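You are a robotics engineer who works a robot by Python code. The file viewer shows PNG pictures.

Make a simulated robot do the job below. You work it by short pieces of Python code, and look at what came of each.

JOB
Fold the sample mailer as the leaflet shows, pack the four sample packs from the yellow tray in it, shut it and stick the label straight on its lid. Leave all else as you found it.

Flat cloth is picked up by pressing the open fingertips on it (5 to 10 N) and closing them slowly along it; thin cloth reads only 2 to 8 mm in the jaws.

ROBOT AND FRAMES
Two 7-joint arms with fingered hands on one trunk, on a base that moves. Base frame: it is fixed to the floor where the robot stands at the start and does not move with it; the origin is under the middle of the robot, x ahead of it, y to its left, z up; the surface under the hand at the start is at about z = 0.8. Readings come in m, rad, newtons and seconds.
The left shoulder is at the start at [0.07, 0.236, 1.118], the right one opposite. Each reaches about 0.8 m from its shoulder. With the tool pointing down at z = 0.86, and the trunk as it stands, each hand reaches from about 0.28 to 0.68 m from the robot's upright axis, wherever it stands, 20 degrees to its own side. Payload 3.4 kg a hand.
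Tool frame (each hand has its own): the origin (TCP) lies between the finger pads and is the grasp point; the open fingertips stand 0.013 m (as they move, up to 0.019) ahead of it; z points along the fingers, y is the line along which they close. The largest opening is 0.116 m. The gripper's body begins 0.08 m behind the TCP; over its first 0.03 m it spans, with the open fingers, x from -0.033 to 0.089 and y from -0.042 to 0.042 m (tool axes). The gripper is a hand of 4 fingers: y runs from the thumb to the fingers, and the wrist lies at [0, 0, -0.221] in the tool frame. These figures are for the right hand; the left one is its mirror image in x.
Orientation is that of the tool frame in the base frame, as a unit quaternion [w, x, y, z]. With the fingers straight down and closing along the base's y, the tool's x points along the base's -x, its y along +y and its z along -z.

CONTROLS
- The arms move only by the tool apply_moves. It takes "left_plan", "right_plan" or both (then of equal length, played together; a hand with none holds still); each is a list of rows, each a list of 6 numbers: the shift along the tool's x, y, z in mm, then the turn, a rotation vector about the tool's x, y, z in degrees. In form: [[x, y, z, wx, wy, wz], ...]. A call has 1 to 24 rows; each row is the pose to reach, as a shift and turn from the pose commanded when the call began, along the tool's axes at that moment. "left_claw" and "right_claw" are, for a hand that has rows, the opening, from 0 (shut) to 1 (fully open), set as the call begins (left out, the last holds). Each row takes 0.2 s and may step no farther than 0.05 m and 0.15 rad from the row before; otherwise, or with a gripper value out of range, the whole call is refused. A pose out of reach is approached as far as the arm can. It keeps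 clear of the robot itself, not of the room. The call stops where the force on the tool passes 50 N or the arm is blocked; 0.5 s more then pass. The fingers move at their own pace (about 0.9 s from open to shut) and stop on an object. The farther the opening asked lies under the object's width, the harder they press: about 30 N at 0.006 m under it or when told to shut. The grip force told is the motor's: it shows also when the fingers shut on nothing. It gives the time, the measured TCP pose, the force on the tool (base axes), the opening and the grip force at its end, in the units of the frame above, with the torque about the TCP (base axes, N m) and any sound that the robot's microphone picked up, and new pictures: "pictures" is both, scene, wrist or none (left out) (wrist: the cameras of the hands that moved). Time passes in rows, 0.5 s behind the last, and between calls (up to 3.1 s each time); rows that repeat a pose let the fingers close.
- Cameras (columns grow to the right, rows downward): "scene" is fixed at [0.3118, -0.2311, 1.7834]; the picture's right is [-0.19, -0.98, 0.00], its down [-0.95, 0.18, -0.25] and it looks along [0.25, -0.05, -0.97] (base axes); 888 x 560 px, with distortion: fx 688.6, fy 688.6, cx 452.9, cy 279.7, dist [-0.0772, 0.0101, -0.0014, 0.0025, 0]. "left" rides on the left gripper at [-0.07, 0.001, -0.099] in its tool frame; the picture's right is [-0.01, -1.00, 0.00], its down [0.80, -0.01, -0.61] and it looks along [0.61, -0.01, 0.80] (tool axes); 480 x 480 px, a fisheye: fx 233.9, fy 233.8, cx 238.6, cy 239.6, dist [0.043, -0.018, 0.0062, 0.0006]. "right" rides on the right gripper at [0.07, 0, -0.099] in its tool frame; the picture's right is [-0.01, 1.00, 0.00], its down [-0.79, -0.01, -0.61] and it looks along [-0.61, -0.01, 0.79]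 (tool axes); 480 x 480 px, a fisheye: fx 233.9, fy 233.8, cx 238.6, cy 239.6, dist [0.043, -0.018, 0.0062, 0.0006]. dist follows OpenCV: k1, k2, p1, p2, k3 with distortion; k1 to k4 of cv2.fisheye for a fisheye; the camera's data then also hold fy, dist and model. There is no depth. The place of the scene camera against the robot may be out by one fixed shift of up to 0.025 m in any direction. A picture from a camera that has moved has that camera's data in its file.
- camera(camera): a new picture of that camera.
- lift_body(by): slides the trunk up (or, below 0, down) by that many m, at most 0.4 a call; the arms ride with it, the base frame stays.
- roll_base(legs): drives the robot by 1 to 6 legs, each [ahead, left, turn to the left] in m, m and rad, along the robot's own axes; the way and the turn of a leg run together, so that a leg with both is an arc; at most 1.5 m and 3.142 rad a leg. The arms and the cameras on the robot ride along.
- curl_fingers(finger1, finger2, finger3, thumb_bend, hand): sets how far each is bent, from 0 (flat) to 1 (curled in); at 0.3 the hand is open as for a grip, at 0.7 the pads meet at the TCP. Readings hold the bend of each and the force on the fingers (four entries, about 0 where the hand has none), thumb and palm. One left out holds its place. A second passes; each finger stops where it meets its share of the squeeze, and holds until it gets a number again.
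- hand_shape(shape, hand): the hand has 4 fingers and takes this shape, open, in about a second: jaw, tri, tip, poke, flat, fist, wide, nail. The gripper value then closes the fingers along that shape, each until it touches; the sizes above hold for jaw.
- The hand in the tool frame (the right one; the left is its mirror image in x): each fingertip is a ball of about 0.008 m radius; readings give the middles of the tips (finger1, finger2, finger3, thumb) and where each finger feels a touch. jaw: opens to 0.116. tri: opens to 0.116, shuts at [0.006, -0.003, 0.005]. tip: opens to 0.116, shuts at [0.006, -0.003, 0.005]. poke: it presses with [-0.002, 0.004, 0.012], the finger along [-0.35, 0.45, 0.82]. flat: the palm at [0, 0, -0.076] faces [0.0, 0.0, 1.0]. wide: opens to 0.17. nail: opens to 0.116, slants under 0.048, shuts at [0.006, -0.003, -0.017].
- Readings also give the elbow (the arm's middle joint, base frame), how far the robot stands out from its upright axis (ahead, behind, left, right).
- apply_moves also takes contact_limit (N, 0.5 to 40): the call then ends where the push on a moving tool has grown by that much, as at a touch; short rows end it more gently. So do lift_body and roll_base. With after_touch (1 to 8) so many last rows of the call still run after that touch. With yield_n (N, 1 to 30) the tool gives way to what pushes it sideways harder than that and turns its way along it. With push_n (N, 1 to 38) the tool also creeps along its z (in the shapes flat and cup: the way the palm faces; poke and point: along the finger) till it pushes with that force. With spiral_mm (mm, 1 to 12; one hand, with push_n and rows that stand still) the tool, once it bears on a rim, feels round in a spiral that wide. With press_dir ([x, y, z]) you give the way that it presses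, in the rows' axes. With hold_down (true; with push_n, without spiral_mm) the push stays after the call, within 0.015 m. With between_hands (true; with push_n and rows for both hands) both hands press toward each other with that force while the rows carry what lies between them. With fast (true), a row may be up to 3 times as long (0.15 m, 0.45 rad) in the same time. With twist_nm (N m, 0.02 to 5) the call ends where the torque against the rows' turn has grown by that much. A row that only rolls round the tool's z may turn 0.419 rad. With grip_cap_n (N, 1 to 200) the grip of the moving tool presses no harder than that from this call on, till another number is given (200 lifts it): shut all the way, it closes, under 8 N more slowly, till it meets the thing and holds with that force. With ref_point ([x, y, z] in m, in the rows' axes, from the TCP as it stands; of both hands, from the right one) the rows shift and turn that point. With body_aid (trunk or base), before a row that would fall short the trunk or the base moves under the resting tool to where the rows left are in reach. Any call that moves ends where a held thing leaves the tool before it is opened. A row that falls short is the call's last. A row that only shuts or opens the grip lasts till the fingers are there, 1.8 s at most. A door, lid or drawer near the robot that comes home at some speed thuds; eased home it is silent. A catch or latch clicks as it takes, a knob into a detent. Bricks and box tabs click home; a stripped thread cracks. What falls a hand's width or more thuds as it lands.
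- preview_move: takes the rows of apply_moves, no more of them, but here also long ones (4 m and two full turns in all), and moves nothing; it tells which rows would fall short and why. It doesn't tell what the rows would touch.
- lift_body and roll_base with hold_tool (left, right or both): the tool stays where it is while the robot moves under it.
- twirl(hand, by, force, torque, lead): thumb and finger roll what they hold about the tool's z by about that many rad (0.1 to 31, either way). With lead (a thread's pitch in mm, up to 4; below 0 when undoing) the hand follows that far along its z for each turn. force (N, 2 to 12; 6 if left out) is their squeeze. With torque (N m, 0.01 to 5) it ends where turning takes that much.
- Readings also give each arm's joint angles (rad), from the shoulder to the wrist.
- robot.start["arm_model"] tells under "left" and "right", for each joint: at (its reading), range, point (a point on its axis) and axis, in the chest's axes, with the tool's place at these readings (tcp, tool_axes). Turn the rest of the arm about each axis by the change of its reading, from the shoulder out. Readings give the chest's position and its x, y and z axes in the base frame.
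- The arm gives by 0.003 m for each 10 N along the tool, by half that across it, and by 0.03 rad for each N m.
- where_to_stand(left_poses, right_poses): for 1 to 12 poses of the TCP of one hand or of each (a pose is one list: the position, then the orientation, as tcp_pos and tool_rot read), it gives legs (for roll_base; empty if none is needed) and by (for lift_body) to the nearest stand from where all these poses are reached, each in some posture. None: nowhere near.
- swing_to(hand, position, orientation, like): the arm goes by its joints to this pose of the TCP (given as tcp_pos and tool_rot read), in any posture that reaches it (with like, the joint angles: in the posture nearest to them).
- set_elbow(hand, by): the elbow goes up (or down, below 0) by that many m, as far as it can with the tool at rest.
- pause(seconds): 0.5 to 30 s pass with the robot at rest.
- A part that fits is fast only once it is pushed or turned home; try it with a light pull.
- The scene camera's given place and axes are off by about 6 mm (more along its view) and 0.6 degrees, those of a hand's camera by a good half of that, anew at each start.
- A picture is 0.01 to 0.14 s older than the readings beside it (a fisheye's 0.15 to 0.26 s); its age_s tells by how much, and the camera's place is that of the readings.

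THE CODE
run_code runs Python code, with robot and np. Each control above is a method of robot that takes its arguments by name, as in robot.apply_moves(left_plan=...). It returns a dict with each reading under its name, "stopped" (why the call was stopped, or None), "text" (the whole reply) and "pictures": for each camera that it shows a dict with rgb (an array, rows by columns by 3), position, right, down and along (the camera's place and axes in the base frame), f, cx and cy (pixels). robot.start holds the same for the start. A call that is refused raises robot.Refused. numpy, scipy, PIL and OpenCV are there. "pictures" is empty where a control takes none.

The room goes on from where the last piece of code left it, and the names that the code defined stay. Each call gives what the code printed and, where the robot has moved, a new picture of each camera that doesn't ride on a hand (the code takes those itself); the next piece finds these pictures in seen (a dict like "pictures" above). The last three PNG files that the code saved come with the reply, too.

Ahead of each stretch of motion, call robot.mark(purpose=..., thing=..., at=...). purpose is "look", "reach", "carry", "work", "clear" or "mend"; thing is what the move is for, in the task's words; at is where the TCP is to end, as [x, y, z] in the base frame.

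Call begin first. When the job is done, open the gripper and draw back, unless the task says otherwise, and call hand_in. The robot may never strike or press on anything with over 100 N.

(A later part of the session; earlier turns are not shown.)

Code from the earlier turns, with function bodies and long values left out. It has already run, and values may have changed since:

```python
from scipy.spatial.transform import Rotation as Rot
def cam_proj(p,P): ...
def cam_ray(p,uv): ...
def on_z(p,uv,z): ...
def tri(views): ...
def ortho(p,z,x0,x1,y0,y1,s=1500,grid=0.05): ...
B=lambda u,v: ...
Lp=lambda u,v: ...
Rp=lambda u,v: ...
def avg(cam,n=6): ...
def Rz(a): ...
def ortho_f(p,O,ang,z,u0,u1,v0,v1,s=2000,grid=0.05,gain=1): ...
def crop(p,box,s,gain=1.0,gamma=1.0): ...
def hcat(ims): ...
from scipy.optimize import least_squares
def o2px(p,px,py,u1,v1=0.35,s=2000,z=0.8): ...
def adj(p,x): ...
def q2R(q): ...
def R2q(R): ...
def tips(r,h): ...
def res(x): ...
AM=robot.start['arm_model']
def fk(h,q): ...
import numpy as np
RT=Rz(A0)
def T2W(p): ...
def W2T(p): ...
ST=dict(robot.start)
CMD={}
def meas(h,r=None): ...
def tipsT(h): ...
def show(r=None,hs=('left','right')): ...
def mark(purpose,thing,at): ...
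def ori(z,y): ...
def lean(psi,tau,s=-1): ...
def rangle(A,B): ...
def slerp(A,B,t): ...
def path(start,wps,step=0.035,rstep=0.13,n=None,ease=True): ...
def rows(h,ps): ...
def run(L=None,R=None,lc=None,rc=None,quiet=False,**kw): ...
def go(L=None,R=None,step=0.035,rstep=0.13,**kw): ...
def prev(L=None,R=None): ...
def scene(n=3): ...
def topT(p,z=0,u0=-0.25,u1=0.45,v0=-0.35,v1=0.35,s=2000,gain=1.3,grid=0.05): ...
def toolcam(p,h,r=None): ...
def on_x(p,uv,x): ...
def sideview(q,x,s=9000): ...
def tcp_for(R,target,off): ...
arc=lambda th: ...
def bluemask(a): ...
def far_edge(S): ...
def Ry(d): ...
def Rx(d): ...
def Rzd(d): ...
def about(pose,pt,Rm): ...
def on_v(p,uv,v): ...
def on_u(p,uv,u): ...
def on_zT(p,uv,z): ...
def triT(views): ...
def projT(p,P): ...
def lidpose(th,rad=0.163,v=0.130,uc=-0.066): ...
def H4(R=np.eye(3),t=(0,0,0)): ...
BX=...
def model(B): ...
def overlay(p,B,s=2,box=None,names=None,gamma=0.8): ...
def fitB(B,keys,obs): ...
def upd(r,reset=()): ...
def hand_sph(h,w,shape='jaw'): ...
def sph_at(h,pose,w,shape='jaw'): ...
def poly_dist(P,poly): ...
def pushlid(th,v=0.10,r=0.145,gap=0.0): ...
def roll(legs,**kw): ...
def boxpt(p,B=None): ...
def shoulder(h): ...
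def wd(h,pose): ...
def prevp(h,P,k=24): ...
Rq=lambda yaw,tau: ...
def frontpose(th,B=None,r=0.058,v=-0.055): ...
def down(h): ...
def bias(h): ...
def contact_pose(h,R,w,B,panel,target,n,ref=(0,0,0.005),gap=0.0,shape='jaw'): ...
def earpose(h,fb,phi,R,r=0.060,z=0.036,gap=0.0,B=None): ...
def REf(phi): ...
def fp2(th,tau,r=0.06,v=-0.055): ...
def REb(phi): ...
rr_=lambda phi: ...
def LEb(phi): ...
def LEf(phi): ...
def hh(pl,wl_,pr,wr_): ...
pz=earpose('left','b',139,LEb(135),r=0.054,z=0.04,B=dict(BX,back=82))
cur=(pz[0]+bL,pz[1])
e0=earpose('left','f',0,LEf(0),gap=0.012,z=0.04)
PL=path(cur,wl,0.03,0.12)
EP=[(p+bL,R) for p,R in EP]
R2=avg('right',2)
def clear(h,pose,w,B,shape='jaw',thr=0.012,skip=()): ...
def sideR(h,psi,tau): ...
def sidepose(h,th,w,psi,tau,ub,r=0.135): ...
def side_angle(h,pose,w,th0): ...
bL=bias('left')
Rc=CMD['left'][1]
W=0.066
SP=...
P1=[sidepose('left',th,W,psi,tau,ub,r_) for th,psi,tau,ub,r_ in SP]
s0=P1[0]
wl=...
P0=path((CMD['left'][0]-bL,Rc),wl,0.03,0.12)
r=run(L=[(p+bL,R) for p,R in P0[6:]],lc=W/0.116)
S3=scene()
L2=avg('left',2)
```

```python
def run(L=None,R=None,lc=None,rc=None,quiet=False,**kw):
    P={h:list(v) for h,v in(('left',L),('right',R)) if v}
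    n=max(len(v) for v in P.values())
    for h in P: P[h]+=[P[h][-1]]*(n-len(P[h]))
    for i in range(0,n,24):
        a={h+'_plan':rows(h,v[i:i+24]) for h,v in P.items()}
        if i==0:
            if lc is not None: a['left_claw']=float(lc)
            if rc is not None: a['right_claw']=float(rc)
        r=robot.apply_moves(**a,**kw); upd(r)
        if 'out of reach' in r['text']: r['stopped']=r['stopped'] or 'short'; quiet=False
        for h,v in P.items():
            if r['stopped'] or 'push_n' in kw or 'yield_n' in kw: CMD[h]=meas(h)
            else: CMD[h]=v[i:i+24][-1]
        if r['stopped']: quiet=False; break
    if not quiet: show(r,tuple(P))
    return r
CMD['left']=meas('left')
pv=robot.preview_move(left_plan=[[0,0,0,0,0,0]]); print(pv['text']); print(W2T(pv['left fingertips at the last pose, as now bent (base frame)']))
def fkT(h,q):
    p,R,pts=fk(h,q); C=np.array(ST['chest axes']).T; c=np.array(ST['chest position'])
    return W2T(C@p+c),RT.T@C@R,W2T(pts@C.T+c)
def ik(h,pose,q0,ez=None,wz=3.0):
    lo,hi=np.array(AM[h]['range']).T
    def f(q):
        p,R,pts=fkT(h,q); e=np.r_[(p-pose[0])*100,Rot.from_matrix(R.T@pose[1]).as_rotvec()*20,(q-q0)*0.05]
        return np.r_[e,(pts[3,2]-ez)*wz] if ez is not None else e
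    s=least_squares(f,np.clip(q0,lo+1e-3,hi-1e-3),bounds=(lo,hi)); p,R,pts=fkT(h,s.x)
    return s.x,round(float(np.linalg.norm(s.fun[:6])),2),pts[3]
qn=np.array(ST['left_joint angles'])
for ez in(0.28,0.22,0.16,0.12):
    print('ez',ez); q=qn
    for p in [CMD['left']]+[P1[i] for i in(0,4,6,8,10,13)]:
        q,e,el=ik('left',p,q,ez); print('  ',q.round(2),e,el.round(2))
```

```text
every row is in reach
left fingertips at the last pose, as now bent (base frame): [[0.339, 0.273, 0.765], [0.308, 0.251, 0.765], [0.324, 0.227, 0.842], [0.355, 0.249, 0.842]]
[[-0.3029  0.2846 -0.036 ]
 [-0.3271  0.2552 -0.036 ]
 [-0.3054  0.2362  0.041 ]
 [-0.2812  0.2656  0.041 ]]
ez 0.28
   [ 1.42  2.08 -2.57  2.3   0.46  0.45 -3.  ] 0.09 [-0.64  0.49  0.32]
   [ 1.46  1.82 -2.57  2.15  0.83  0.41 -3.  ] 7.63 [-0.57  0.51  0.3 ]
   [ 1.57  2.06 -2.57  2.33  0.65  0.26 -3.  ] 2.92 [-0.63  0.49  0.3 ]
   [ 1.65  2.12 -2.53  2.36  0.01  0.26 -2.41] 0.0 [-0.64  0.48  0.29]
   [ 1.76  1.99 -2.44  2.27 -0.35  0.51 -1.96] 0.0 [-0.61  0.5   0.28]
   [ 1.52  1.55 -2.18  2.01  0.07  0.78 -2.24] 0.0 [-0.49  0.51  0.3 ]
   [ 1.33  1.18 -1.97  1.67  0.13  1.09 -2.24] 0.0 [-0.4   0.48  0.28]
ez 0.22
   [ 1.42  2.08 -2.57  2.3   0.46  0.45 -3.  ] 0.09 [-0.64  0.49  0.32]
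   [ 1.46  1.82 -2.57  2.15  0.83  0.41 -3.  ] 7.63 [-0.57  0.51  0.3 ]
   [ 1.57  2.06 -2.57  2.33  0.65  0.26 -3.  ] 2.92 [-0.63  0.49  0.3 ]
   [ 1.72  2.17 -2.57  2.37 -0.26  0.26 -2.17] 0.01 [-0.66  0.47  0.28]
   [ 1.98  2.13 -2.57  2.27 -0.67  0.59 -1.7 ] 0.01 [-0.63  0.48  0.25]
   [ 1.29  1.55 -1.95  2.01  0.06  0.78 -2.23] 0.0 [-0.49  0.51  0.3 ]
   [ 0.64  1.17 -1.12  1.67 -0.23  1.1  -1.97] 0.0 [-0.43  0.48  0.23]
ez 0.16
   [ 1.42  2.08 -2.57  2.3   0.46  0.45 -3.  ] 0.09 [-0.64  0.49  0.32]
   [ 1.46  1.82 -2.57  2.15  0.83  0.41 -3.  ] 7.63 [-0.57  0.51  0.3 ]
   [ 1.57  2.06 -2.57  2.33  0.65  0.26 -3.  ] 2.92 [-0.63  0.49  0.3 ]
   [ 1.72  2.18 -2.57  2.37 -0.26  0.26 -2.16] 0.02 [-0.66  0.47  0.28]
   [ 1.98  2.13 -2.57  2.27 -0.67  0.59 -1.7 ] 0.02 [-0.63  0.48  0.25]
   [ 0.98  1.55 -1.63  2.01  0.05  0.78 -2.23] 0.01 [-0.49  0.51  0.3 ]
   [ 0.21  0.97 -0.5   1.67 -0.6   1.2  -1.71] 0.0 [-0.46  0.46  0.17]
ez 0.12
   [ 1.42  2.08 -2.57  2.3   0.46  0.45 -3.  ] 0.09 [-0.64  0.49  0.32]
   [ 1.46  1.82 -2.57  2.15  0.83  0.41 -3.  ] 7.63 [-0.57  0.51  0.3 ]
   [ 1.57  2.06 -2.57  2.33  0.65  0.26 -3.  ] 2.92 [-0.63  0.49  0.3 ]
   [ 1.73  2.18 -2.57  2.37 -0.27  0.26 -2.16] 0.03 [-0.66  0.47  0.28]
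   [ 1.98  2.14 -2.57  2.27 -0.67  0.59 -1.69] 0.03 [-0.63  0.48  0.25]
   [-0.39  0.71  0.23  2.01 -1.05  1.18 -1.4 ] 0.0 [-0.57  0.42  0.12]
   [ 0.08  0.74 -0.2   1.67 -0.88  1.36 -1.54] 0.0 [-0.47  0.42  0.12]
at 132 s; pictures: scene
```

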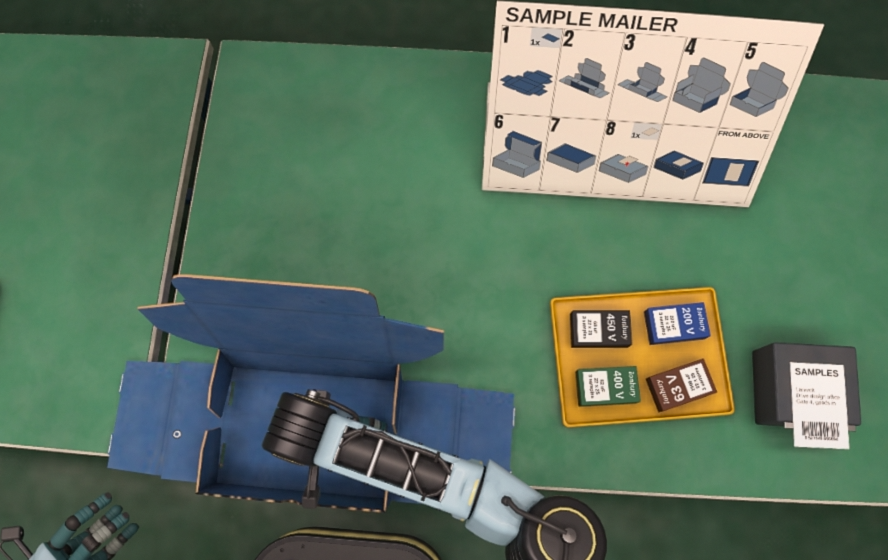

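```python
rng=np.random.default_rng(0)
def postures(h,pose,n=40):
    lo,hi=np.array(AM[h]['range']).T; out=[]
    for i in range(n):
        q0=rng.uniform(lo,hi); q,e,el=ik(h,pose,q0)
        if e<0.1: out.append((round(float(np.minimum(q-lo,hi-q).min()),2),q.round(2),el.round(2)))
    out.sort(key=lambda a:a[2][2]); return out
for name,p in(('now',CMD['left']),('s0',P1[0]),('s6',P1[6])):
    print(name)
    for o in postures('left',p,30): print('  ',o)
```

```text
now
   (0.0, array([-0.63, -0.4 ,  0.85,  2.3 , -1.69,  1.58, -1.56]), array([-0.66,  0.15,  0.1 ]))
   (0.0, array([-0.63, -0.4 ,  0.85,  2.3 ,  1.45, -1.58,  1.58]), array([-0.66,  0.15,  0.1 ]))
   (0.0, array([-0.63, -0.4 ,  0.85,  2.3 , -1.69,  1.58, -1.56]), array([-0.66,  0.15,  0.1 ]))
   (0.22, array([-0.9 , -0.11,  0.65,  2.3 , -1.49,  1.22, -1.55]), array([-0.72,  0.23,  0.13]))
   (0.17, array([-0.98, -0.  ,  0.59,  2.3 , -1.41,  1.09, -1.57]), array([-0.73,  0.26,  0.15]))
   (0.07, array([-1.09,  0.17,  0.54,  2.3 , -1.28,  0.92, -1.62]), array([-0.75,  0.3 ,  0.18]))
   (0.0, array([-1.15,  0.28,  0.51,  2.3 , -1.18,  0.8 , -1.67]), array([-0.75,  0.33,  0.19]))
   (0.0, array([-1.15,  0.28,  0.51,  2.3 ,  1.96, -0.8 ,  1.47]), array([-0.75,  0.33,  0.19]))
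   (0.0, array([-1.15,  0.28,  0.51,  2.3 , -1.18,  0.8 , -1.67]), array([-0.75,  0.33,  0.19]))
   (0.0, array([-1.15,  0.28,  0.51,  2.3 , -1.18,  0.8 , -1.67]), array([-0.75,  0.33,  0.19]))
   (0.0, array([ 1.42,  2.08, -2.57,  2.3 ,  0.46,  0.45, -3.  ]), array([-0.64,  0.49,  0.32]))
   (0.0, array([ 1.42,  2.08, -2.57,  2.3 ,  0.46,  0.45, -3.  ]), array([-0.64,  0.49,  0.32]))
   (0.15, array([ 1.2 ,  1.95, -2.42,  2.3 , -2.36, -0.54, -0.13]), array([-0.6 ,  0.5 ,  0.33]))
   (0.22, array([ 0.24,  1.8 , -1.61,  2.3 , -1.99, -0.78, -0.39]), array([-0.53,  0.51,  0.36]))
   (0.0, array([2.97, 1.33, 1.91, 2.3 , 1.23, 0.86, 2.7 ]), array([-0.5 ,  0.51,  0.36]))
   (0.0, array([2.97, 1.32, 1.91, 2.3 , 1.23, 0.86, 2.7 ]), array([-0.5 ,  0.51,  0.36]))
   (0.0, array([-1.15,  2.2 , -0.51,  2.3 , -1.59, -1.33, -0.53]), array([-0.37,  0.47,  0.36]))
   (0.22, array([-0.6 ,  1.89, -0.87,  2.3 , -1.81, -0.98, -0.48]), array([-0.47,  0.51,  0.36]))
   (0.22, array([-0.93,  2.02, -0.63,  2.3 ,  1.44,  1.14,  2.62]), array([-0.42,  0.49,  0.37]))
s0
   (0.0, array([-0.73, -0.4 ,  0.56,  2.09,  1.48, -1.03,  1.41]), array([-0.68,  0.15,  0.11]))
   (0.0, array([-0.73, -0.4 ,  0.56,  2.09, -1.66,  1.03, -1.73]), array([-0.68,  0.15,  0.11]))
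   (0.0, array([-0.73, -0.4 ,  0.56,  2.09,  1.48, -1.03,  1.41]), array([-0.68,  0.15,  0.11]))
   (0.16, array([-0.99,  0.28,  0.17,  2.09,  2.17, -0.38,  1.16]), array([-0.72,  0.32,  0.15]))
   (0.0, array([-1.02,  0.52,  0.07,  2.09,  2.86, -0.25,  0.59]), array([-0.71,  0.38,  0.17]))
   (0.13, array([-1.02,  0.59,  0.03,  2.09,  0.04,  0.24, -2.84]), array([-0.7 ,  0.39,  0.18]))
   (0.0, array([-1.02,  0.72, -0.03,  2.09,  0.55,  0.28,  3.  ]), array([-0.68,  0.42,  0.19]))
   (0.03, array([ 2.45,  1.87,  2.54,  2.09, -1.69, -0.74, -0.72]), array([-0.56,  0.5 ,  0.23]))
   (0.0, array([2.42, 1.88, 2.57, 2.09, 1.44, 0.73, 2.42]), array([-0.56,  0.5 ,  0.23]))
   (0.0, array([2.42, 1.88, 2.57, 2.09, 1.44, 0.73, 2.42]), array([-0.56,  0.5 ,  0.23]))
   (0.01, array([2.43, 1.87, 2.55, 2.09, 1.45, 0.73, 2.42]), array([-0.56,  0.5 ,  0.23]))
   (0.17, array([ 2.57,  1.83,  2.4 ,  2.09, -1.65, -0.78, -0.73]), array([-0.55,  0.5 ,  0.24]))
   (0.0, array([ 2.97,  1.76,  1.95,  2.09, -1.58, -0.88, -0.74]), array([-0.52,  0.5 ,  0.24]))
   (0.0, array([2.97, 1.76, 1.95, 2.09, 1.56, 0.88, 2.41]), array([-0.52,  0.5 ,  0.24]))
   (0.42, array([ 0.29,  1.39, -1.68,  2.09,  1.62,  0.96,  2.41]), array([-0.5 ,  0.5 ,  0.25]))
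   (0.42, array([ 0.42,  1.39, -1.82,  2.09,  1.63,  0.98,  2.41]), array([-0.49,  0.5 ,  0.25]))
   (0.42, array([ 0.49,  1.38, -1.91,  2.09,  1.64,  1.  ,  2.41]), array([-0.49,  0.5 ,  0.25]))
   (0.42, array([ 0.65,  1.37, -2.08,  2.09, -1.48, -1.03, -0.73]), array([-0.48,  0.5 ,  0.25]))
   (0.12, array([ 0.99,  1.3 , -2.45,  2.09, -1.43, -1.12, -0.72]), array([-0.46,  0.5 ,  0.25]))
   (0.42, array([ 0.55,  1.38, -1.96,  2.09,  1.65,  1.01,  2.41]), array([-0.49,  0.5 ,  0.25]))
   (0.42, array([ 0.16,  1.39, -1.55,  2.09, -1.54, -0.94, -0.74]), array([-0.51,  0.5 ,  0.25]))
   (0.41, array([ 0.73,  1.36, -2.16,  2.09, -1.47, -1.04, -0.73]), array([-0.48,  0.5 ,  0.25]))
   (0.3, array([ 0.82,  1.34, -2.26,  2.09,  1.68,  1.07,  2.42]), array([-0.47,  0.5 ,  0.25]))
   (0.42, array([ 0.17,  1.39, -1.56,  2.09,  1.6 ,  0.94,  2.41]), array([-0.51,  0.5 ,  0.25]))
   (0.0, array([ 1.08,  1.27, -2.57,  2.09, -1.4 , -1.16, -0.71]), array([-0.44,  0.49,  0.26]))
s6
   (0.0, array([-0.42, -0.4 ,  0.81,  2.36,  1.27, -1.63,  1.79]), array([-0.61,  0.15,  0.08]))
   (0.0, array([-0.42, -0.4 ,  0.81,  2.36,  1.27, -1.63,  1.79]), array([-0.61,  0.15,  0.08]))
   (0.15, array([-0.66, -0.14,  0.64,  2.36,  1.44, -1.32,  1.86]), array([-0.67,  0.22,  0.09]))
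   (0.15, array([-0.79,  0.06,  0.56,  2.36,  1.55, -1.1 ,  1.88]), array([-0.7 ,  0.27,  0.11]))
   (0.1, array([-1.05,  0.49,  0.49,  2.36, -1.29,  0.64, -1.34]), array([-0.71,  0.38,  0.18]))
   (0.0, array([-1.15,  0.65,  0.49,  2.36,  2.03, -0.49,  1.69]), array([-0.7 ,  0.42,  0.21]))
   (0.0, array([-1.15,  0.65,  0.49,  2.36,  2.03, -0.49,  1.69]), array([-0.7 ,  0.42,  0.21]))
   (0.01, array([-1.14,  0.64,  0.49,  2.36, -1.13,  0.5 , -1.44]), array([-0.7 ,  0.41,  0.21]))
   (0.0, array([ 1.72,  2.17, -2.57,  2.37, -0.26,  0.26, -2.17]), array([-0.66,  0.47,  0.28]))
   (0.0, array([ 1.72,  2.17, -2.57,  2.37, -0.25,  0.26, -2.17]), array([-0.66,  0.47,  0.28]))
   (0.0, array([ 1.72,  2.17, -2.57,  2.36, -0.25,  0.26, -2.18]), array([-0.66,  0.47,  0.28]))
   (0.0, array([ 1.72,  2.17, -2.57,  2.36, -0.25,  0.26, -2.17]), array([-0.66,  0.47,  0.28]))
   (0.0, array([ 1.72,  2.17, -2.57,  2.37, -0.26,  0.26, -2.17]), array([-0.66,  0.47,  0.28]))
   (0.09, array([ 1.58,  2.07, -2.48,  2.36,  0.26,  0.26, -2.64]), array([-0.63,  0.49,  0.3 ]))
   (0.15, array([ 1.47,  2.01, -2.41,  2.37, -2.63, -0.29,  0.28]), array([-0.62,  0.5 ,  0.31]))
   (0.0, array([ 1.38,  1.97, -2.34,  2.36,  0.67,  0.32, -3.  ]), array([-0.61,  0.5 ,  0.32]))
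   (0.04, array([ 1.41,  1.98, -2.36,  2.36,  0.63,  0.31, -2.96]), array([-0.61,  0.5 ,  0.32]))
   (0.15, array([ 1.09,  1.89, -2.1 ,  2.37, -2.19, -0.41, -0.09]), array([-0.58,  0.51,  0.34]))
   (0.15, array([ 1.01,  1.88, -2.04,  2.37, -2.14, -0.43, -0.13]), array([-0.58,  0.51,  0.34]))
   (0.0, array([ 1.73,  0.03,  2.57,  2.37, -1.  , -2.01, -0.13]), array([-0.25,  0.26,  0.34]))
   (0.15, array([ 0.33,  1.84, -1.44,  2.37, -1.9 , -0.59, -0.29]), array([-0.53,  0.51,  0.37]))
   (0.15, array([ 0.11,  1.86, -1.25,  2.37, -1.85, -0.64, -0.32]), array([-0.52,  0.51,  0.37]))
   (0.15, array([ 0.24,  1.85, -1.36,  2.37, -1.88, -0.61, -0.3 ]), array([-0.52,  0.51,  0.37]))
   (0.15, array([ 0.01,  1.87, -1.16,  2.37, -1.82, -0.67, -0.33]), array([-0.51,  0.51,  0.38]))
   (0.15, array([-0.35,  1.94, -0.86,  2.36,  1.41,  0.79,  2.77]), array([-0.47,  0.5 ,  0.39]))
   (0.15, array([-0.83,  2.23, -0.55,  2.37, -1.53, -1.13, -0.39]), array([-0.39,  0.46,  0.41]))
   (0.15, array([-0.73,  2.14, -0.6 ,  2.36,  1.56,  1.03,  2.75]), array([-0.41,  0.48,  0.41]))
at 132 s; pictures: none, as the robot has not moved
```

```python
def sh(p,d): return (p[0]+[d,0,0],p[1])
def swivel(h,pose,q,dirn,n=40):
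    out=[]; lo,hi=np.array(AM[h]['range']).T
    for i in range(n):
        p,R,pts=fkT(h,q); J=np.zeros((6,7))
        for j in range(7):
            dq=np.zeros(7); dq[j]=1e-5; p2,R2,_=fkT(h,q+dq); J[:,j]=np.r_[(p2-p),Rot.from_matrix(R2@R.T).as_rotvec()]/1e-5
        nv=np.linalg.svd(J)[2][-1]
        if i==0: nv*=np.sign((fkT(h,q+1e-3*nv)[2][3,0]-pts[3,0])*dirn)
        elif nv@pv_<0: nv=-nv
        pv_=nv; q2,e,el=ik(h,pose,q+0.25*nv)
        if e>0.1 or np.minimum(q2-lo,hi-q2).min()<0.01: out.append(('LIM',q2.round(2),el.round(2))); break
        q=q2; out.append((q.round(2),el.round(2)))
    return out
for d in(0.06,0.11):
    q=qn
    for s in np.linspace(0,d,8): q,e,el=ik('left',sh(CMD['left'],s),q)
    print('shift',d,q.round(2),e,el.round(2))
    for dirn in(-1,1):
        print(' dir',dirn)
        for o in swivel('left',sh(CMD['left'],d),q,dirn,26)[::2]: print('    ',o)
```

```text
shift 0.06 [ 1.58  1.92 -2.57  2.23  0.62  0.36 -3.  ] 0.22 [-0.6  0.5  0.3]
 dir -1
     ('LIM', array([ 1.58,  1.92, -2.57,  2.23,  0.62,  0.36, -3.  ]), array([-0.6,  0.5,  0.3]))
 dir 1
     ('LIM', array([ 1.58,  1.92, -2.57,  2.23,  0.63,  0.36, -3.  ]), array([-0.6,  0.5,  0.3]))
shift 0.11 [ 1.67  1.74 -2.57  2.14  0.78  0.34 -3.  ] 0.61 [-0.55  0.51  0.3 ]
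 dir -1
     ('LIM', array([ 1.67,  1.74, -2.57,  2.14,  0.78,  0.34, -3.  ]), array([-0.55,  0.51,  0.3 ]))
 dir 1
     ('LIM', array([ 1.67,  1.74, -2.57,  2.14,  0.78,  0.34, -3.  ]), array([-0.55,  0.51,  0.3 ]))
at 132 s; pictures: none, as the robot has not moved
```

```python
back=[(np.array([-0.285,0.25,0.06]),slerp(CMD['left'][1],sideR('left',85,68),.4)),(np.array([-0.235,0.225,0.085]),sideR('left',80,68))]
PB=path(CMD['left'],back,0.03,0.12); q=qn
for p in PB:
    q,e,el=ik('left',p,q); print(p[0],q.round(2),e,el.round(2),clear('left',p,W,BX))
prevp('left',PB)
for dirn in(-1,1):
    print(' dir',dirn)
    for o in swivel('left',PB[-1],q,dirn,30)[::2]: print('    ',o)
for d in(0,0.1):
    print('shift',d); q=np.array([-0.3,0.5,0.2,2.0,-1.1,1.3,-1.4])
    for p in [PB[-1],PB[len(PB)//2],CMD['left']]+[P1[i] for i in(0,2,4,6,8,10,13)]:
        q,e,el=ik('left',sh(p,d),q,0.10); print('  ',q.round(2),e,el.round(2))
```

```text
[-0.304   0.258   0.0173] [ 1.31  2.03 -2.41  2.31  0.42  0.47 -2.92] 0.0 [-0.63  0.49  0.33] {}
[-0.2949  0.2542  0.0377] [ 1.14  2.   -2.16  2.31  0.26  0.51 -2.69] 0.0 [-0.61  0.5   0.35] {}
[-0.2858  0.2504  0.0581] [ 1.03  1.98 -1.93  2.3   0.1   0.57 -2.46] 0.0 [-0.6   0.5   0.36] {}
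[-0.2713  0.2431  0.0669] [ 0.98  1.9  -1.78  2.24 -0.04  0.64 -2.27] 0.0 [-0.57  0.51  0.35] {}
[-0.2562  0.2356  0.0744] [ 0.97  1.81 -1.67  2.17 -0.16  0.72 -2.11] 0.0 [-0.55  0.51  0.34] {}
[-0.241  0.228  0.082] [ 1.    1.71 -1.59  2.08 -0.28  0.82 -1.97] 0.0 [-0.53  0.51  0.33] {}
[-0.235  0.225  0.085] [ 1.01  1.67 -1.56  2.04 -0.31  0.87 -1.93] 0.0 [-0.52  0.51  0.32] {}
every row is in reach
 dir -1
     (array([ 1.19,  1.67, -1.73,  2.04, -0.34,  0.88, -1.91]), array([-0.52,  0.51,  0.32]))
     (array([ 1.55,  1.68, -2.07,  2.04, -0.39,  0.89, -1.86]), array([-0.53,  0.51,  0.31]))
     (array([ 1.91,  1.72, -2.4 ,  2.04, -0.47,  0.91, -1.8 ]), array([-0.53,  0.51,  0.29]))
     ('LIM', array([ 2.11,  1.77, -2.57,  2.04, -0.54,  0.94, -1.74]), array([-0.54,  0.51,  0.28]))
 dir 1
     (array([ 0.83,  1.67, -1.39,  2.04, -0.29,  0.87, -1.95]), array([-0.52,  0.51,  0.33]))
     (array([ 0.47,  1.69, -1.06,  2.04, -0.23,  0.86, -1.99]), array([-0.51,  0.51,  0.33]))
     (array([ 0.11,  1.72, -0.73,  2.04, -0.14,  0.85, -2.07]), array([-0.5 ,  0.51,  0.35]))
     (array([-0.22,  1.82, -0.47,  2.04,  0.03,  0.84, -2.21]), array([-0.48,  0.51,  0.37]))
     (array([-0.45,  2.  , -0.35,  2.04,  0.31,  0.87, -2.44]), array([-0.45,  0.49,  0.41]))
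     (array([-0.61,  2.23, -0.34,  2.04,  0.62,  0.97, -2.69]), array([-0.41,  0.46,  0.44]))
     (array([-0.75,  2.49, -0.39,  2.04,  0.91,  1.15, -2.9 ]), array([-0.36,  0.41,  0.46]))
shift 0
   [-0.32  0.57  0.41  2.04 -1.31  1.58 -1.25] 0.0 [-0.56  0.4   0.1 ]
   [-0.62  0.3   0.63  2.24 -1.4   1.47 -1.29] 0.0 [-0.65  0.34  0.1 ]
   [-0.66 -0.37  0.82  2.3  -1.67  1.54 -1.56] 0.0 [-0.67  0.16  0.1 ]
   [-0.73 -0.4   0.56  2.09 -1.66  1.03 -1.73] 0.0 [-0.68  0.15  0.11]
   [-0.77 -0.4   0.56  2.2  -1.69  1.04 -1.63] 0.0 [-0.68  0.15  0.12]
   [-0.68 -0.4   0.65  2.31 -1.78  1.24 -1.48] 0.0 [-0.67  0.15  0.11]
   [-0.71 -0.07  0.61  2.36 -1.66  1.24 -1.27] 0.0 [-0.68  0.24  0.1 ]
   [-0.63  0.29  0.54  2.27 -1.43  1.25 -1.24] 0.0 [-0.65  0.33  0.1 ]
   [-0.34  0.56  0.28  2.01 -1.18  1.3  -1.34] 0.0 [-0.57  0.39  0.1 ]
   [ 0.06  0.61 -0.08  1.67 -1.    1.45 -1.47] 0.0 [-0.48  0.39  0.1 ]
shift 0.1
   [ 0.12  0.58  0.16  1.68 -1.4   1.6  -1.26] 0.0 [-0.46  0.39  0.1 ]
   [-0.3   0.57  0.36  1.98 -1.4   1.3  -1.21] 0.0 [-0.56  0.39  0.1 ]
   [-0.67  0.23  0.45  2.16 -1.58  0.96 -1.3 ] 0.0 [-0.66  0.31  0.1 ]
   [-0.63  0.33  0.1   1.95 -1.51  0.35 -1.39] 0.0 [-0.65  0.33  0.1 ]
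   [-0.66  0.32  0.16  2.06 -1.7   0.4  -1.18] 0.0 [-0.66  0.33  0.1 ]
   [-0.63  0.36  0.25  2.14 -1.75  0.59 -1.05] 0.0 [-0.65  0.34  0.1 ]
   [-0.53  0.46  0.33  2.15 -1.65  0.83 -1.01] 0.0 [-0.62  0.37  0.1 ]
   [-0.3   0.58  0.27  1.99 -1.41  1.05 -1.15] 0.0 [-0.56  0.4   0.1 ]
   [ 0.1   0.59  0.04  1.64 -1.21  1.31 -1.34] 0.0 [-0.47  0.39  0.1 ]
   [ 0.48  0.3   0.04  1.16 -1.34  1.72 -1.48] 0.0 [-0.37  0.32  0.1 ]
at 132 s; pictures: scene
```

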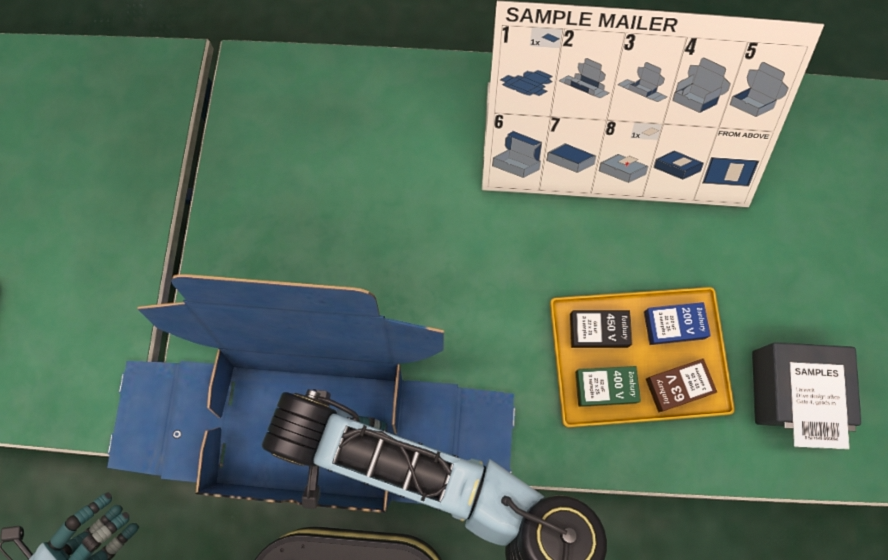

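```python
back=[(np.array([-0.30,0.255,0.04]),sideR('left',78,70))]
PB=path(CMD['left'],back,0.03,0.12); q=qn
for p in PB:
    q,e,el=ik('left',p,q); print(p[0],q.round(2),e,el.round(2),clear('left',p,W,BX))
for s in np.linspace(0,0.11,8): q,e,el=ik('left',sh(PB[-1],s),q)
print(q.round(2),e,el.round(2))
for o in swivel('left',sh(PB[-1],0.11),q,-1,22)[::2]: print('    ',o)
print()
for o in swivel('left',sh(PB[-1],0.11),q,1,22)[::2]: print('    ',o)
prevp('left',PB)
```

```text
[-0.3085  0.2598  0.0086] [ 1.34  2.02 -2.47  2.28  0.43  0.5  -2.95] 0.0 [-0.63  0.49  0.32] {}
[-0.307   0.2589  0.0144] [ 1.22  1.97 -2.31  2.24  0.31  0.56 -2.79] 0.0 [-0.61  0.5   0.33] {}
[-0.3054  0.258   0.0202] [ 1.14  1.93 -2.17  2.2   0.17  0.62 -2.64] 0.0 [-0.59  0.5   0.34] {}
[-0.3038  0.2571  0.026 ] [ 1.09  1.89 -2.06  2.16  0.04  0.7  -2.5 ] 0.0 [-0.58  0.51  0.34] {}
[-0.3022  0.2562  0.0319] [ 1.07  1.85 -1.97  2.11 -0.07  0.79 -2.39] 0.0 [-0.57  0.51  0.34] {}
[-0.3006  0.2554  0.0377] [ 1.06  1.81 -1.9   2.06 -0.17  0.88 -2.29] 0.0 [-0.56  0.51  0.33] {}
[-0.3    0.255  0.04 ] [ 1.07  1.79 -1.88  2.04 -0.2   0.92 -2.26] 0.0 [-0.55  0.51  0.33] {}
[ 1.15  1.48 -1.79  1.73 -0.18  0.96 -2.09] 0.0 [-0.47  0.51  0.29]
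     (array([ 0.98,  1.48, -1.61,  1.73, -0.2 ,  0.96, -2.07]), array([-0.48,  0.51,  0.29]))
     (array([ 0.64,  1.48, -1.25,  1.73, -0.25,  0.96, -2.04]), array([-0.48,  0.51,  0.29]))
     (array([ 0.31,  1.46, -0.88,  1.73, -0.31,  0.97, -2.  ]), array([-0.49,  0.51,  0.28]))
     (array([-0.01,  1.4 , -0.52,  1.73, -0.4 ,  1.  , -1.93]), array([-0.49,  0.51,  0.26]))
     (array([-0.22,  1.27, -0.2 ,  1.73, -0.6 ,  1.06, -1.79]), array([-0.51,  0.5 ,  0.23]))
     (array([-0.27,  1.03,  0.03,  1.73, -0.88,  1.21, -1.61]), array([-0.53,  0.47,  0.18]))
     (array([-0.22,  0.76,  0.2 ,  1.73, -1.16,  1.42, -1.48]), array([-0.53,  0.43,  0.13]))
     (array([-0.12,  0.48,  0.37,  1.73, -1.41,  1.67, -1.4 ]), array([-0.52,  0.37,  0.08]))
     (array([ 0.01,  0.22,  0.54,  1.73, -1.66,  1.93, -1.39]), array([-0.49,  0.31,  0.06]))

     (array([ 1.32,  1.47, -1.97,  1.73, -0.15,  0.95, -2.11]), array([-0.47,  0.51,  0.3 ]))
     (array([ 1.65,  1.45, -2.33,  1.73, -0.08,  0.95, -2.16]), array([-0.46,  0.51,  0.31]))
     ('LIM', array([ 1.85,  1.42, -2.57,  1.73, -0.02,  0.95, -2.21]), array([-0.46,  0.51,  0.32]))
every row is in reach
at 132 s; pictures: scene
```

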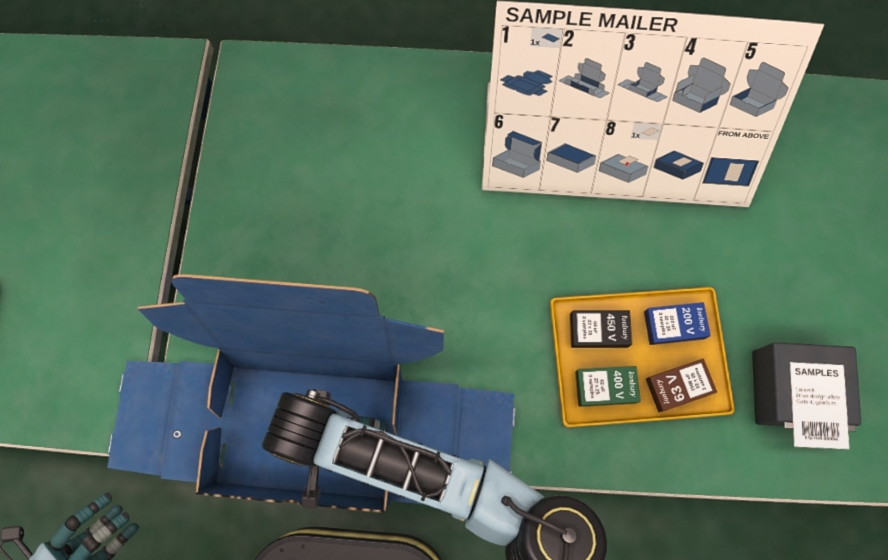

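```python
back=[(np.array([-0.288,0.255,0.045]),sideR('left',83,70))]
PB=path(CMD['left'],back,0.03,0.125)
print([clear('left',p,W,BX) for p in PB])
mark('mend','left arm posture for the side wall',back[0][0])
r=run(L=PB)
r=roll([[-0.11,0,0]],hold_tool='both')
r=robot.set_elbow(hand='left',by=-0.19); upd(r); show(r)
```

```text
[{}, {}, {}, {}, {}, {}, {}, {}]
{'stopped': None, 'time': 134.4, "left joints allow a turn about the tool's z of": [0.873, -5.236]}
left p [-0.2867  0.2567  0.043 ] z [ 0.11 -0.93 -0.34] y [-0.04  0.34 -0.94] F [-0.1 -0.1  0.2] w 0.066 g 0.1 ff [0.1, 0.1, 0.0, 0.1, 0.0, 0.0] err [ 1.3  1.7 -2. ]
   q [1.004, 1.719, -1.763, 1.97, -0.239, 1.0, -2.211] elb [-0.531  0.511  0.323]
{'stopped': None, 'time': 137.3}
left p [-0.2886  0.2575  0.0435] z [ 0.11 -0.93 -0.34] y [-0.04  0.34 -0.94] F [ 0.4  0.9 -0.4] w 0.066 g 0.0 ff [0.1, 0.1, 0.0, 0.0, 0.1, 0.0] err [ 1.3  1.7 -2. ]
   q [1.059, 1.405, -1.639, 1.625, -0.248, 1.07, -2.035] elb [-0.565  0.504  0.288]
right p [-0.1746 -0.0368  0.0123] z [ 0.  0. -1.] y [-0.01  1.    0.  ] F [-4.7 -2.2 12.7] w 0.115 g 0.0 ff [3.5, 3.7, 2.3, 0.0, 3.4, 0.0] err [0.4 1.3 0.9]
   q [1.246, 0.241, -1.372, 1.239, 1.236, -1.574, -0.611] elb [-0.371 -0.274  0.241]
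base [-0.6998  0.0051] -0.3553924831828458
{'stopped': None, 'time': 139.8}
left p [-0.2889  0.2577  0.043 ] z [ 0.11 -0.93 -0.34] y [-0.05  0.34 -0.94] F [-0.6 -0.3  1.1] w 0.066 g 0.0 ff [0.0, 0.1, 0.0, 0.1, 0.1, 0.0] err [ 1.1  1.9 -2.5]
   q [-0.038, 0.583, 0.253, 1.627, -1.33, 1.677, -1.447] elb [-0.611  0.394  0.099]
right p [-0.1742 -0.0367  0.0122] z [ 0. -0. -1.] y [-0.01  1.   -0.  ] F [-2.6 -2.2 12.9] w 0.115 g 0.1 ff [3.9, 3.2, 2.4, 0.0, 3.6, 0.0] err [0.8 1.5 0.8]
   q [1.248, 0.239, -1.372, 1.237, 1.236, -1.574, -0.613] elb [-0.372 -0.271  0.239]
at 140 s; pictures: scene
```

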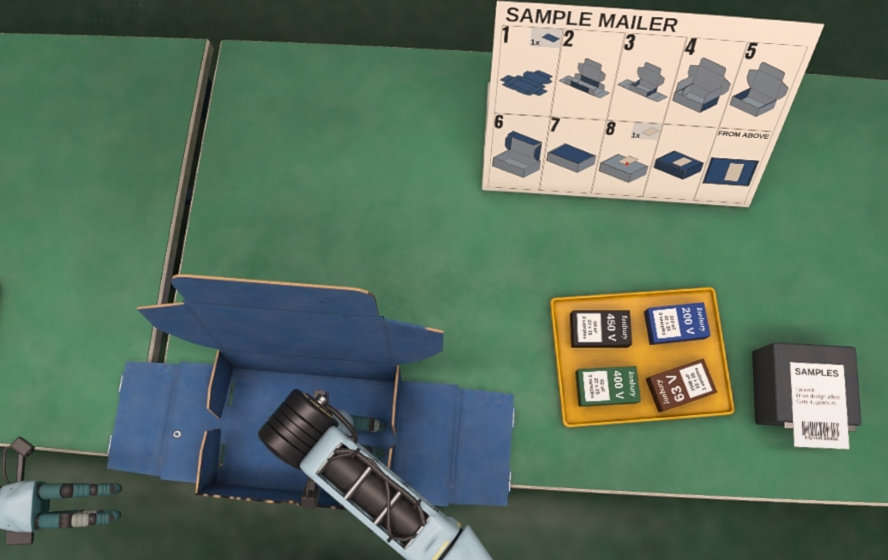

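```python
S3=scene(); 
SP=[(-11,44,72,-0.088,.120),(-4,44,72,-0.087,.120),(4,44,72,-0.087,.120),(12,44,72,-0.085,.122),(21,45,71,-0.080,.125),(30,46,70,-0.076,.129),(39,48,70,-0.073,.134),(47,52,71,-0.069,.138),(55,58,73,-0.060,.14),(63,66,76,-0.048,.14),(71,74,80,-0.033,.14),(78,81,84,-0.019,.139),(84,87,87,-0.011,.138),(88,90,88,-0.008,.138)]
BX.update(u=-0.1695,v=0.0005,a=-0.6,efL=90)
P1=[sidepose('left',th,W,psi,tau,ub,r_) for th,psi,tau,ub,r_ in SP]
for p,s in zip(P1,SP):
    a=side_angle('left',p,W,s[0]); print(s[0],a,p[0],wd('left',p),clear('left',p,W,dict(BX,sL=a)))
s0=P1[0]; bL=bias('left')
wl=[(np.array([-0.305,0.26,0.0]),slerp(CMD['left'][1],s0[1],.6)),(s0[0]+[-0.028,0.004,0.004],s0[1]),(s0[0]+[-0.005,0,0],s0[1])]
P0=path((CMD['left'][0]-bL,CMD['left'][1]),wl,0.03,0.12)
for p in P0: print(p[0],wd('left',p),clear('left',p,W,BX))
prevp('left',P0+P1)
overlay(S3,BX,3,(90,220,540,560)).save('a.png')
```

```text
-11 0 [-0.2673  0.2576 -0.0687] 0.422 {'s2L': (9, 33), 'table': (8, 30)}
-4 0.0 [-0.2663  0.2607 -0.0543] 0.413 {'s2L': (-1, 32), 'table': (7, 30)}
4 6.0 [-0.2663  0.262  -0.0376] 0.401 {'s2L': (-2, 32), 'table': (7, 30)}
12 13.0 [-0.2643  0.2629 -0.0204] 0.39 {'s2L': (-2, 32)}
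21 23.0 [-0.2595  0.2623 -0.0002] 0.379 {'s2L': (0, 33)}
30 30.0 [-0.2558  0.2594  0.0205] 0.367 {'s2L': (-1, 33)}
39 40.0 [-0.2524  0.2534  0.0411] 0.36 {'s2L': (0, 10), 'table': (11, 20)}
47 49.0 [-0.2471  0.2446  0.0583] 0.364 {'s2L': (-2, 10)}
55 58.0 [-0.236   0.2315  0.0725] 0.382 {'s2L': (-1, 10)}
63 65.0 [-0.2213  0.2146  0.0829] 0.413 {'s2L': (-2, 10)}
71 72.0 [-0.2038  0.195   0.0908] 0.45 {'s2L': (-2, 10)}
78 79.0 [-0.1881  0.176   0.0947] 0.485 {'s2L': (0, 10)}
84 84.0 [-0.1792  0.1596  0.0966] 0.513 {'s2L': (-1, 10)}
88 87.0 [-0.1759  0.1493  0.0978] 0.524 {'ebL': (10, 20), 'efL': (11, 0), 'sL': (5, 20), 's2L': (-2, 10)}
[-0.2915  0.258   0.036 ] 0.431 {}
[-0.2959  0.2587  0.0243] 0.417 {}
[-0.3003  0.2593  0.0126] 0.404 {}
[-0.3046  0.2599  0.001 ] 0.392 {}
[-0.3014  0.2606 -0.0242] 0.395 {}
[-0.2975  0.2613 -0.0506] 0.402 {}
[-0.283   0.2595 -0.0668] 0.413 {}
[-0.2723  0.2576 -0.0687] 0.419 {}
every row is in reach
at 140 s; pictures: scene, a.png
```

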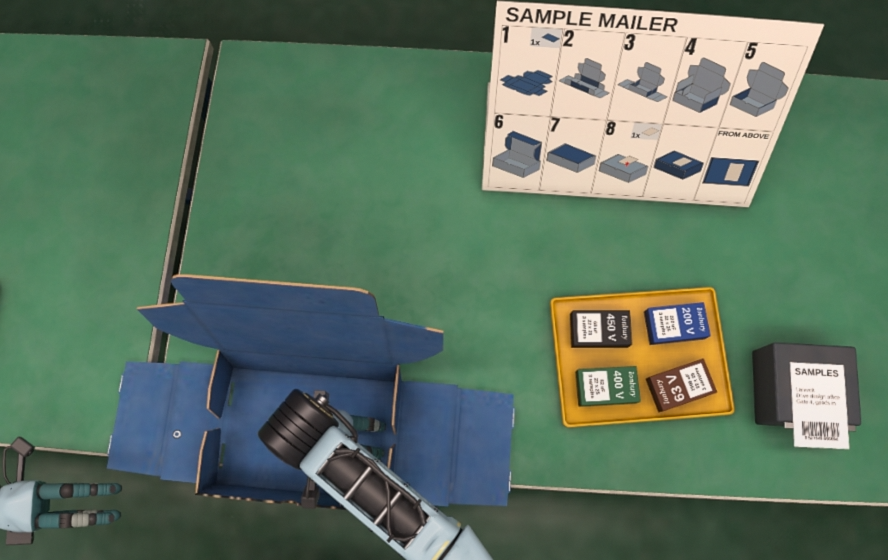

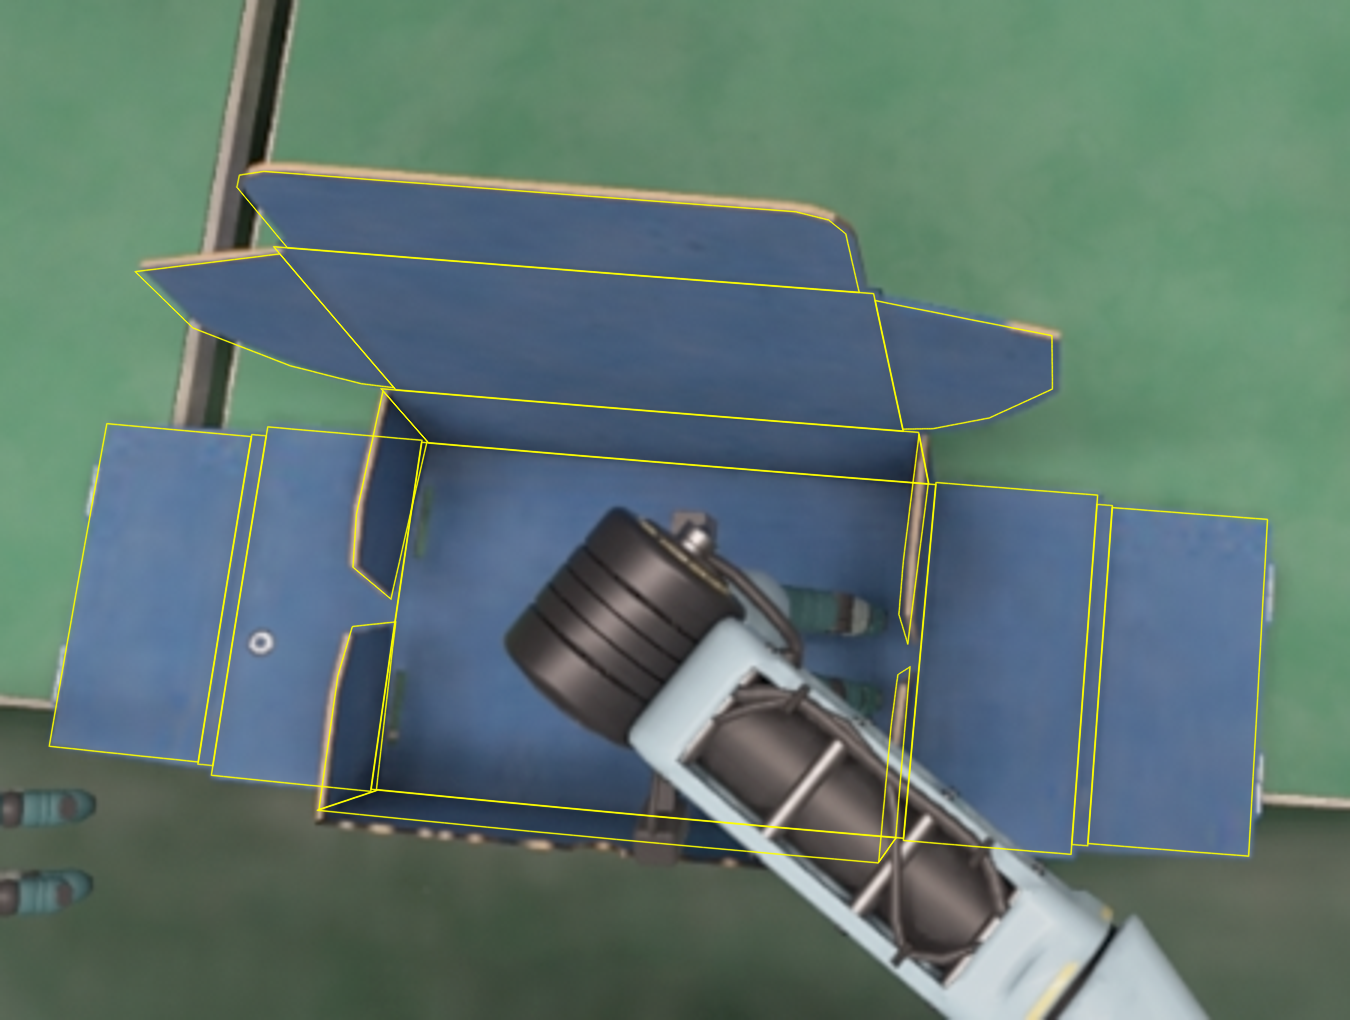

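```python
BX.update(v=-0.001,front=80,back=79,u=-0.170)
P1=[sidepose('left',th,W,psi,tau,ub,r_) for th,psi,tau,ub,r_ in SP]
mark('reach','mailer left side wall',s0[0])
r=run(L=[(p+bL,R) for p,R in P0]); print(tipsT('left'))
if not r['stopped']:
    bL=bias('left')
    prevp('left',P1)
    mark('work','mailer left side wall',P1[-1][0])
    r=run(L=[(p+bL,R) for p,R in P1]); print(tipsT('left'),ST.get('left_touch'))
S3=scene(); L2=avg('left',2); R2=avg('right',2)
BX.update(sL=87)
overlay(S3,BX,5,(80,300,360,530)).save('a.png'); hcat([overlay(L2,BX),overlay(R2,BX)]).save('b.png')
```

```text
{'stopped': None, 'time': 142.8, "left joints allow a turn about the tool's z of": [1.396, -4.538]}
left p [-0.2725  0.261  -0.0701] z [ 0.67 -0.67 -0.31] y [-0.22  0.22 -0.95] F [-0.8 -0.  -0.1] w 0.066 g 0.1 ff [0.0, 0.0, 0.0, 0.0, 0.1, 0.0] err [ 0.9  5.2 -3.9]
   q [-0.356, 0.176, 0.393, 1.721, -1.576, 1.122, -1.55] elb [-0.695  0.299  0.063]
[[-0.2651  0.2794 -0.1104]
 [-0.2912  0.2531 -0.1109]
 [-0.2738  0.2357 -0.0328]
 [-0.247   0.2624 -0.0329]]
every row is in reach
Traceback (most recent call last):
  File "code61", line 10, in <module>
    r=run(L=[(p+bL,R) for p,R in P1]); print(tipsT('left'),ST.get('left_touch'))
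  File "code54", line 11, in run
    r=robot.apply_moves(**a,**kw); upd(r)
Refused: row 11 steps farther than a row can; nothing moved
at 143 s; pictures: scene
```

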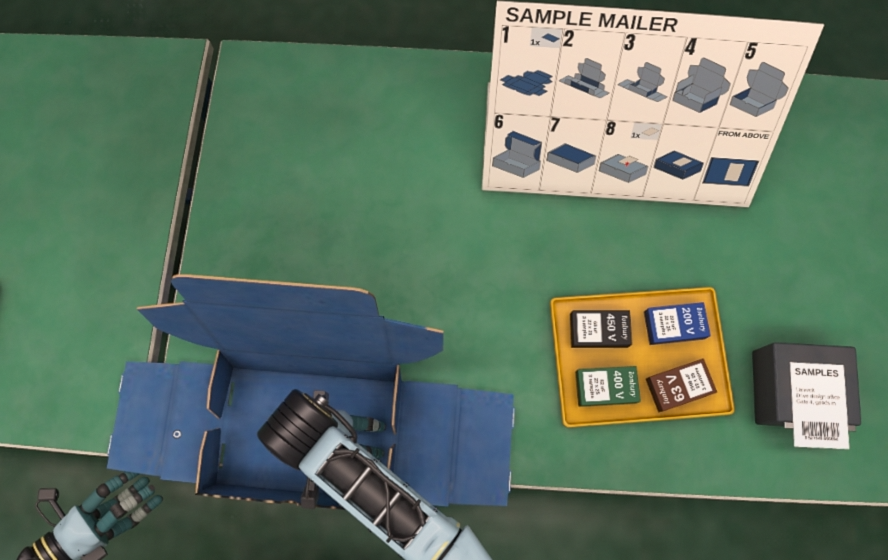

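```python
PP=path(CMD['left'],[(p+bL,R) for p,R in P1],0.022,0.115)
print(len(PP))
mark('work','mailer left side wall',P1[-1][0])
r=run(L=PP); print(tipsT('left'),ST.get('left_touch'))
S3=scene(); L2=avg('left',2); R2=avg('right',2)
BX.update(sL=87)
overlay(S3,BX,5,(80,300,360,530)).save('a.png'); hcat([overlay(L2,BX),overlay(R2,BX)]).save('b.png')
```

```text
14
{'stopped': None, 'time': 146.1, "left joints allow a turn about the tool's z of": [1.396, -4.712]}
left p [-0.177   0.1473  0.0992] z [-0.02 -1.   -0.04] y [ 0.01  0.04 -1.  ] F [-4.5  6.9  0.5] w 0.0661 g 0.1 ff [0.0, 6.6, 4.2, 0.1, 0.0, 0.0] err [ 0.3  4.7 -2.5]
   q [0.52, 0.33, -0.037, 1.119, -1.299, 1.703, -1.503] elb [-0.476  0.326  0.109]
[[-0.1585  0.1435  0.0584]
 [-0.1958  0.1451  0.056 ]
 [-0.1959  0.1422  0.1381]
 [-0.1588  0.1406  0.1411]] [None, [0.02, 0.047, 0.0113], [0.0139, -0.0397, 0.0094], None]
at 146 s; pictures: scene, a.png, b.png
```

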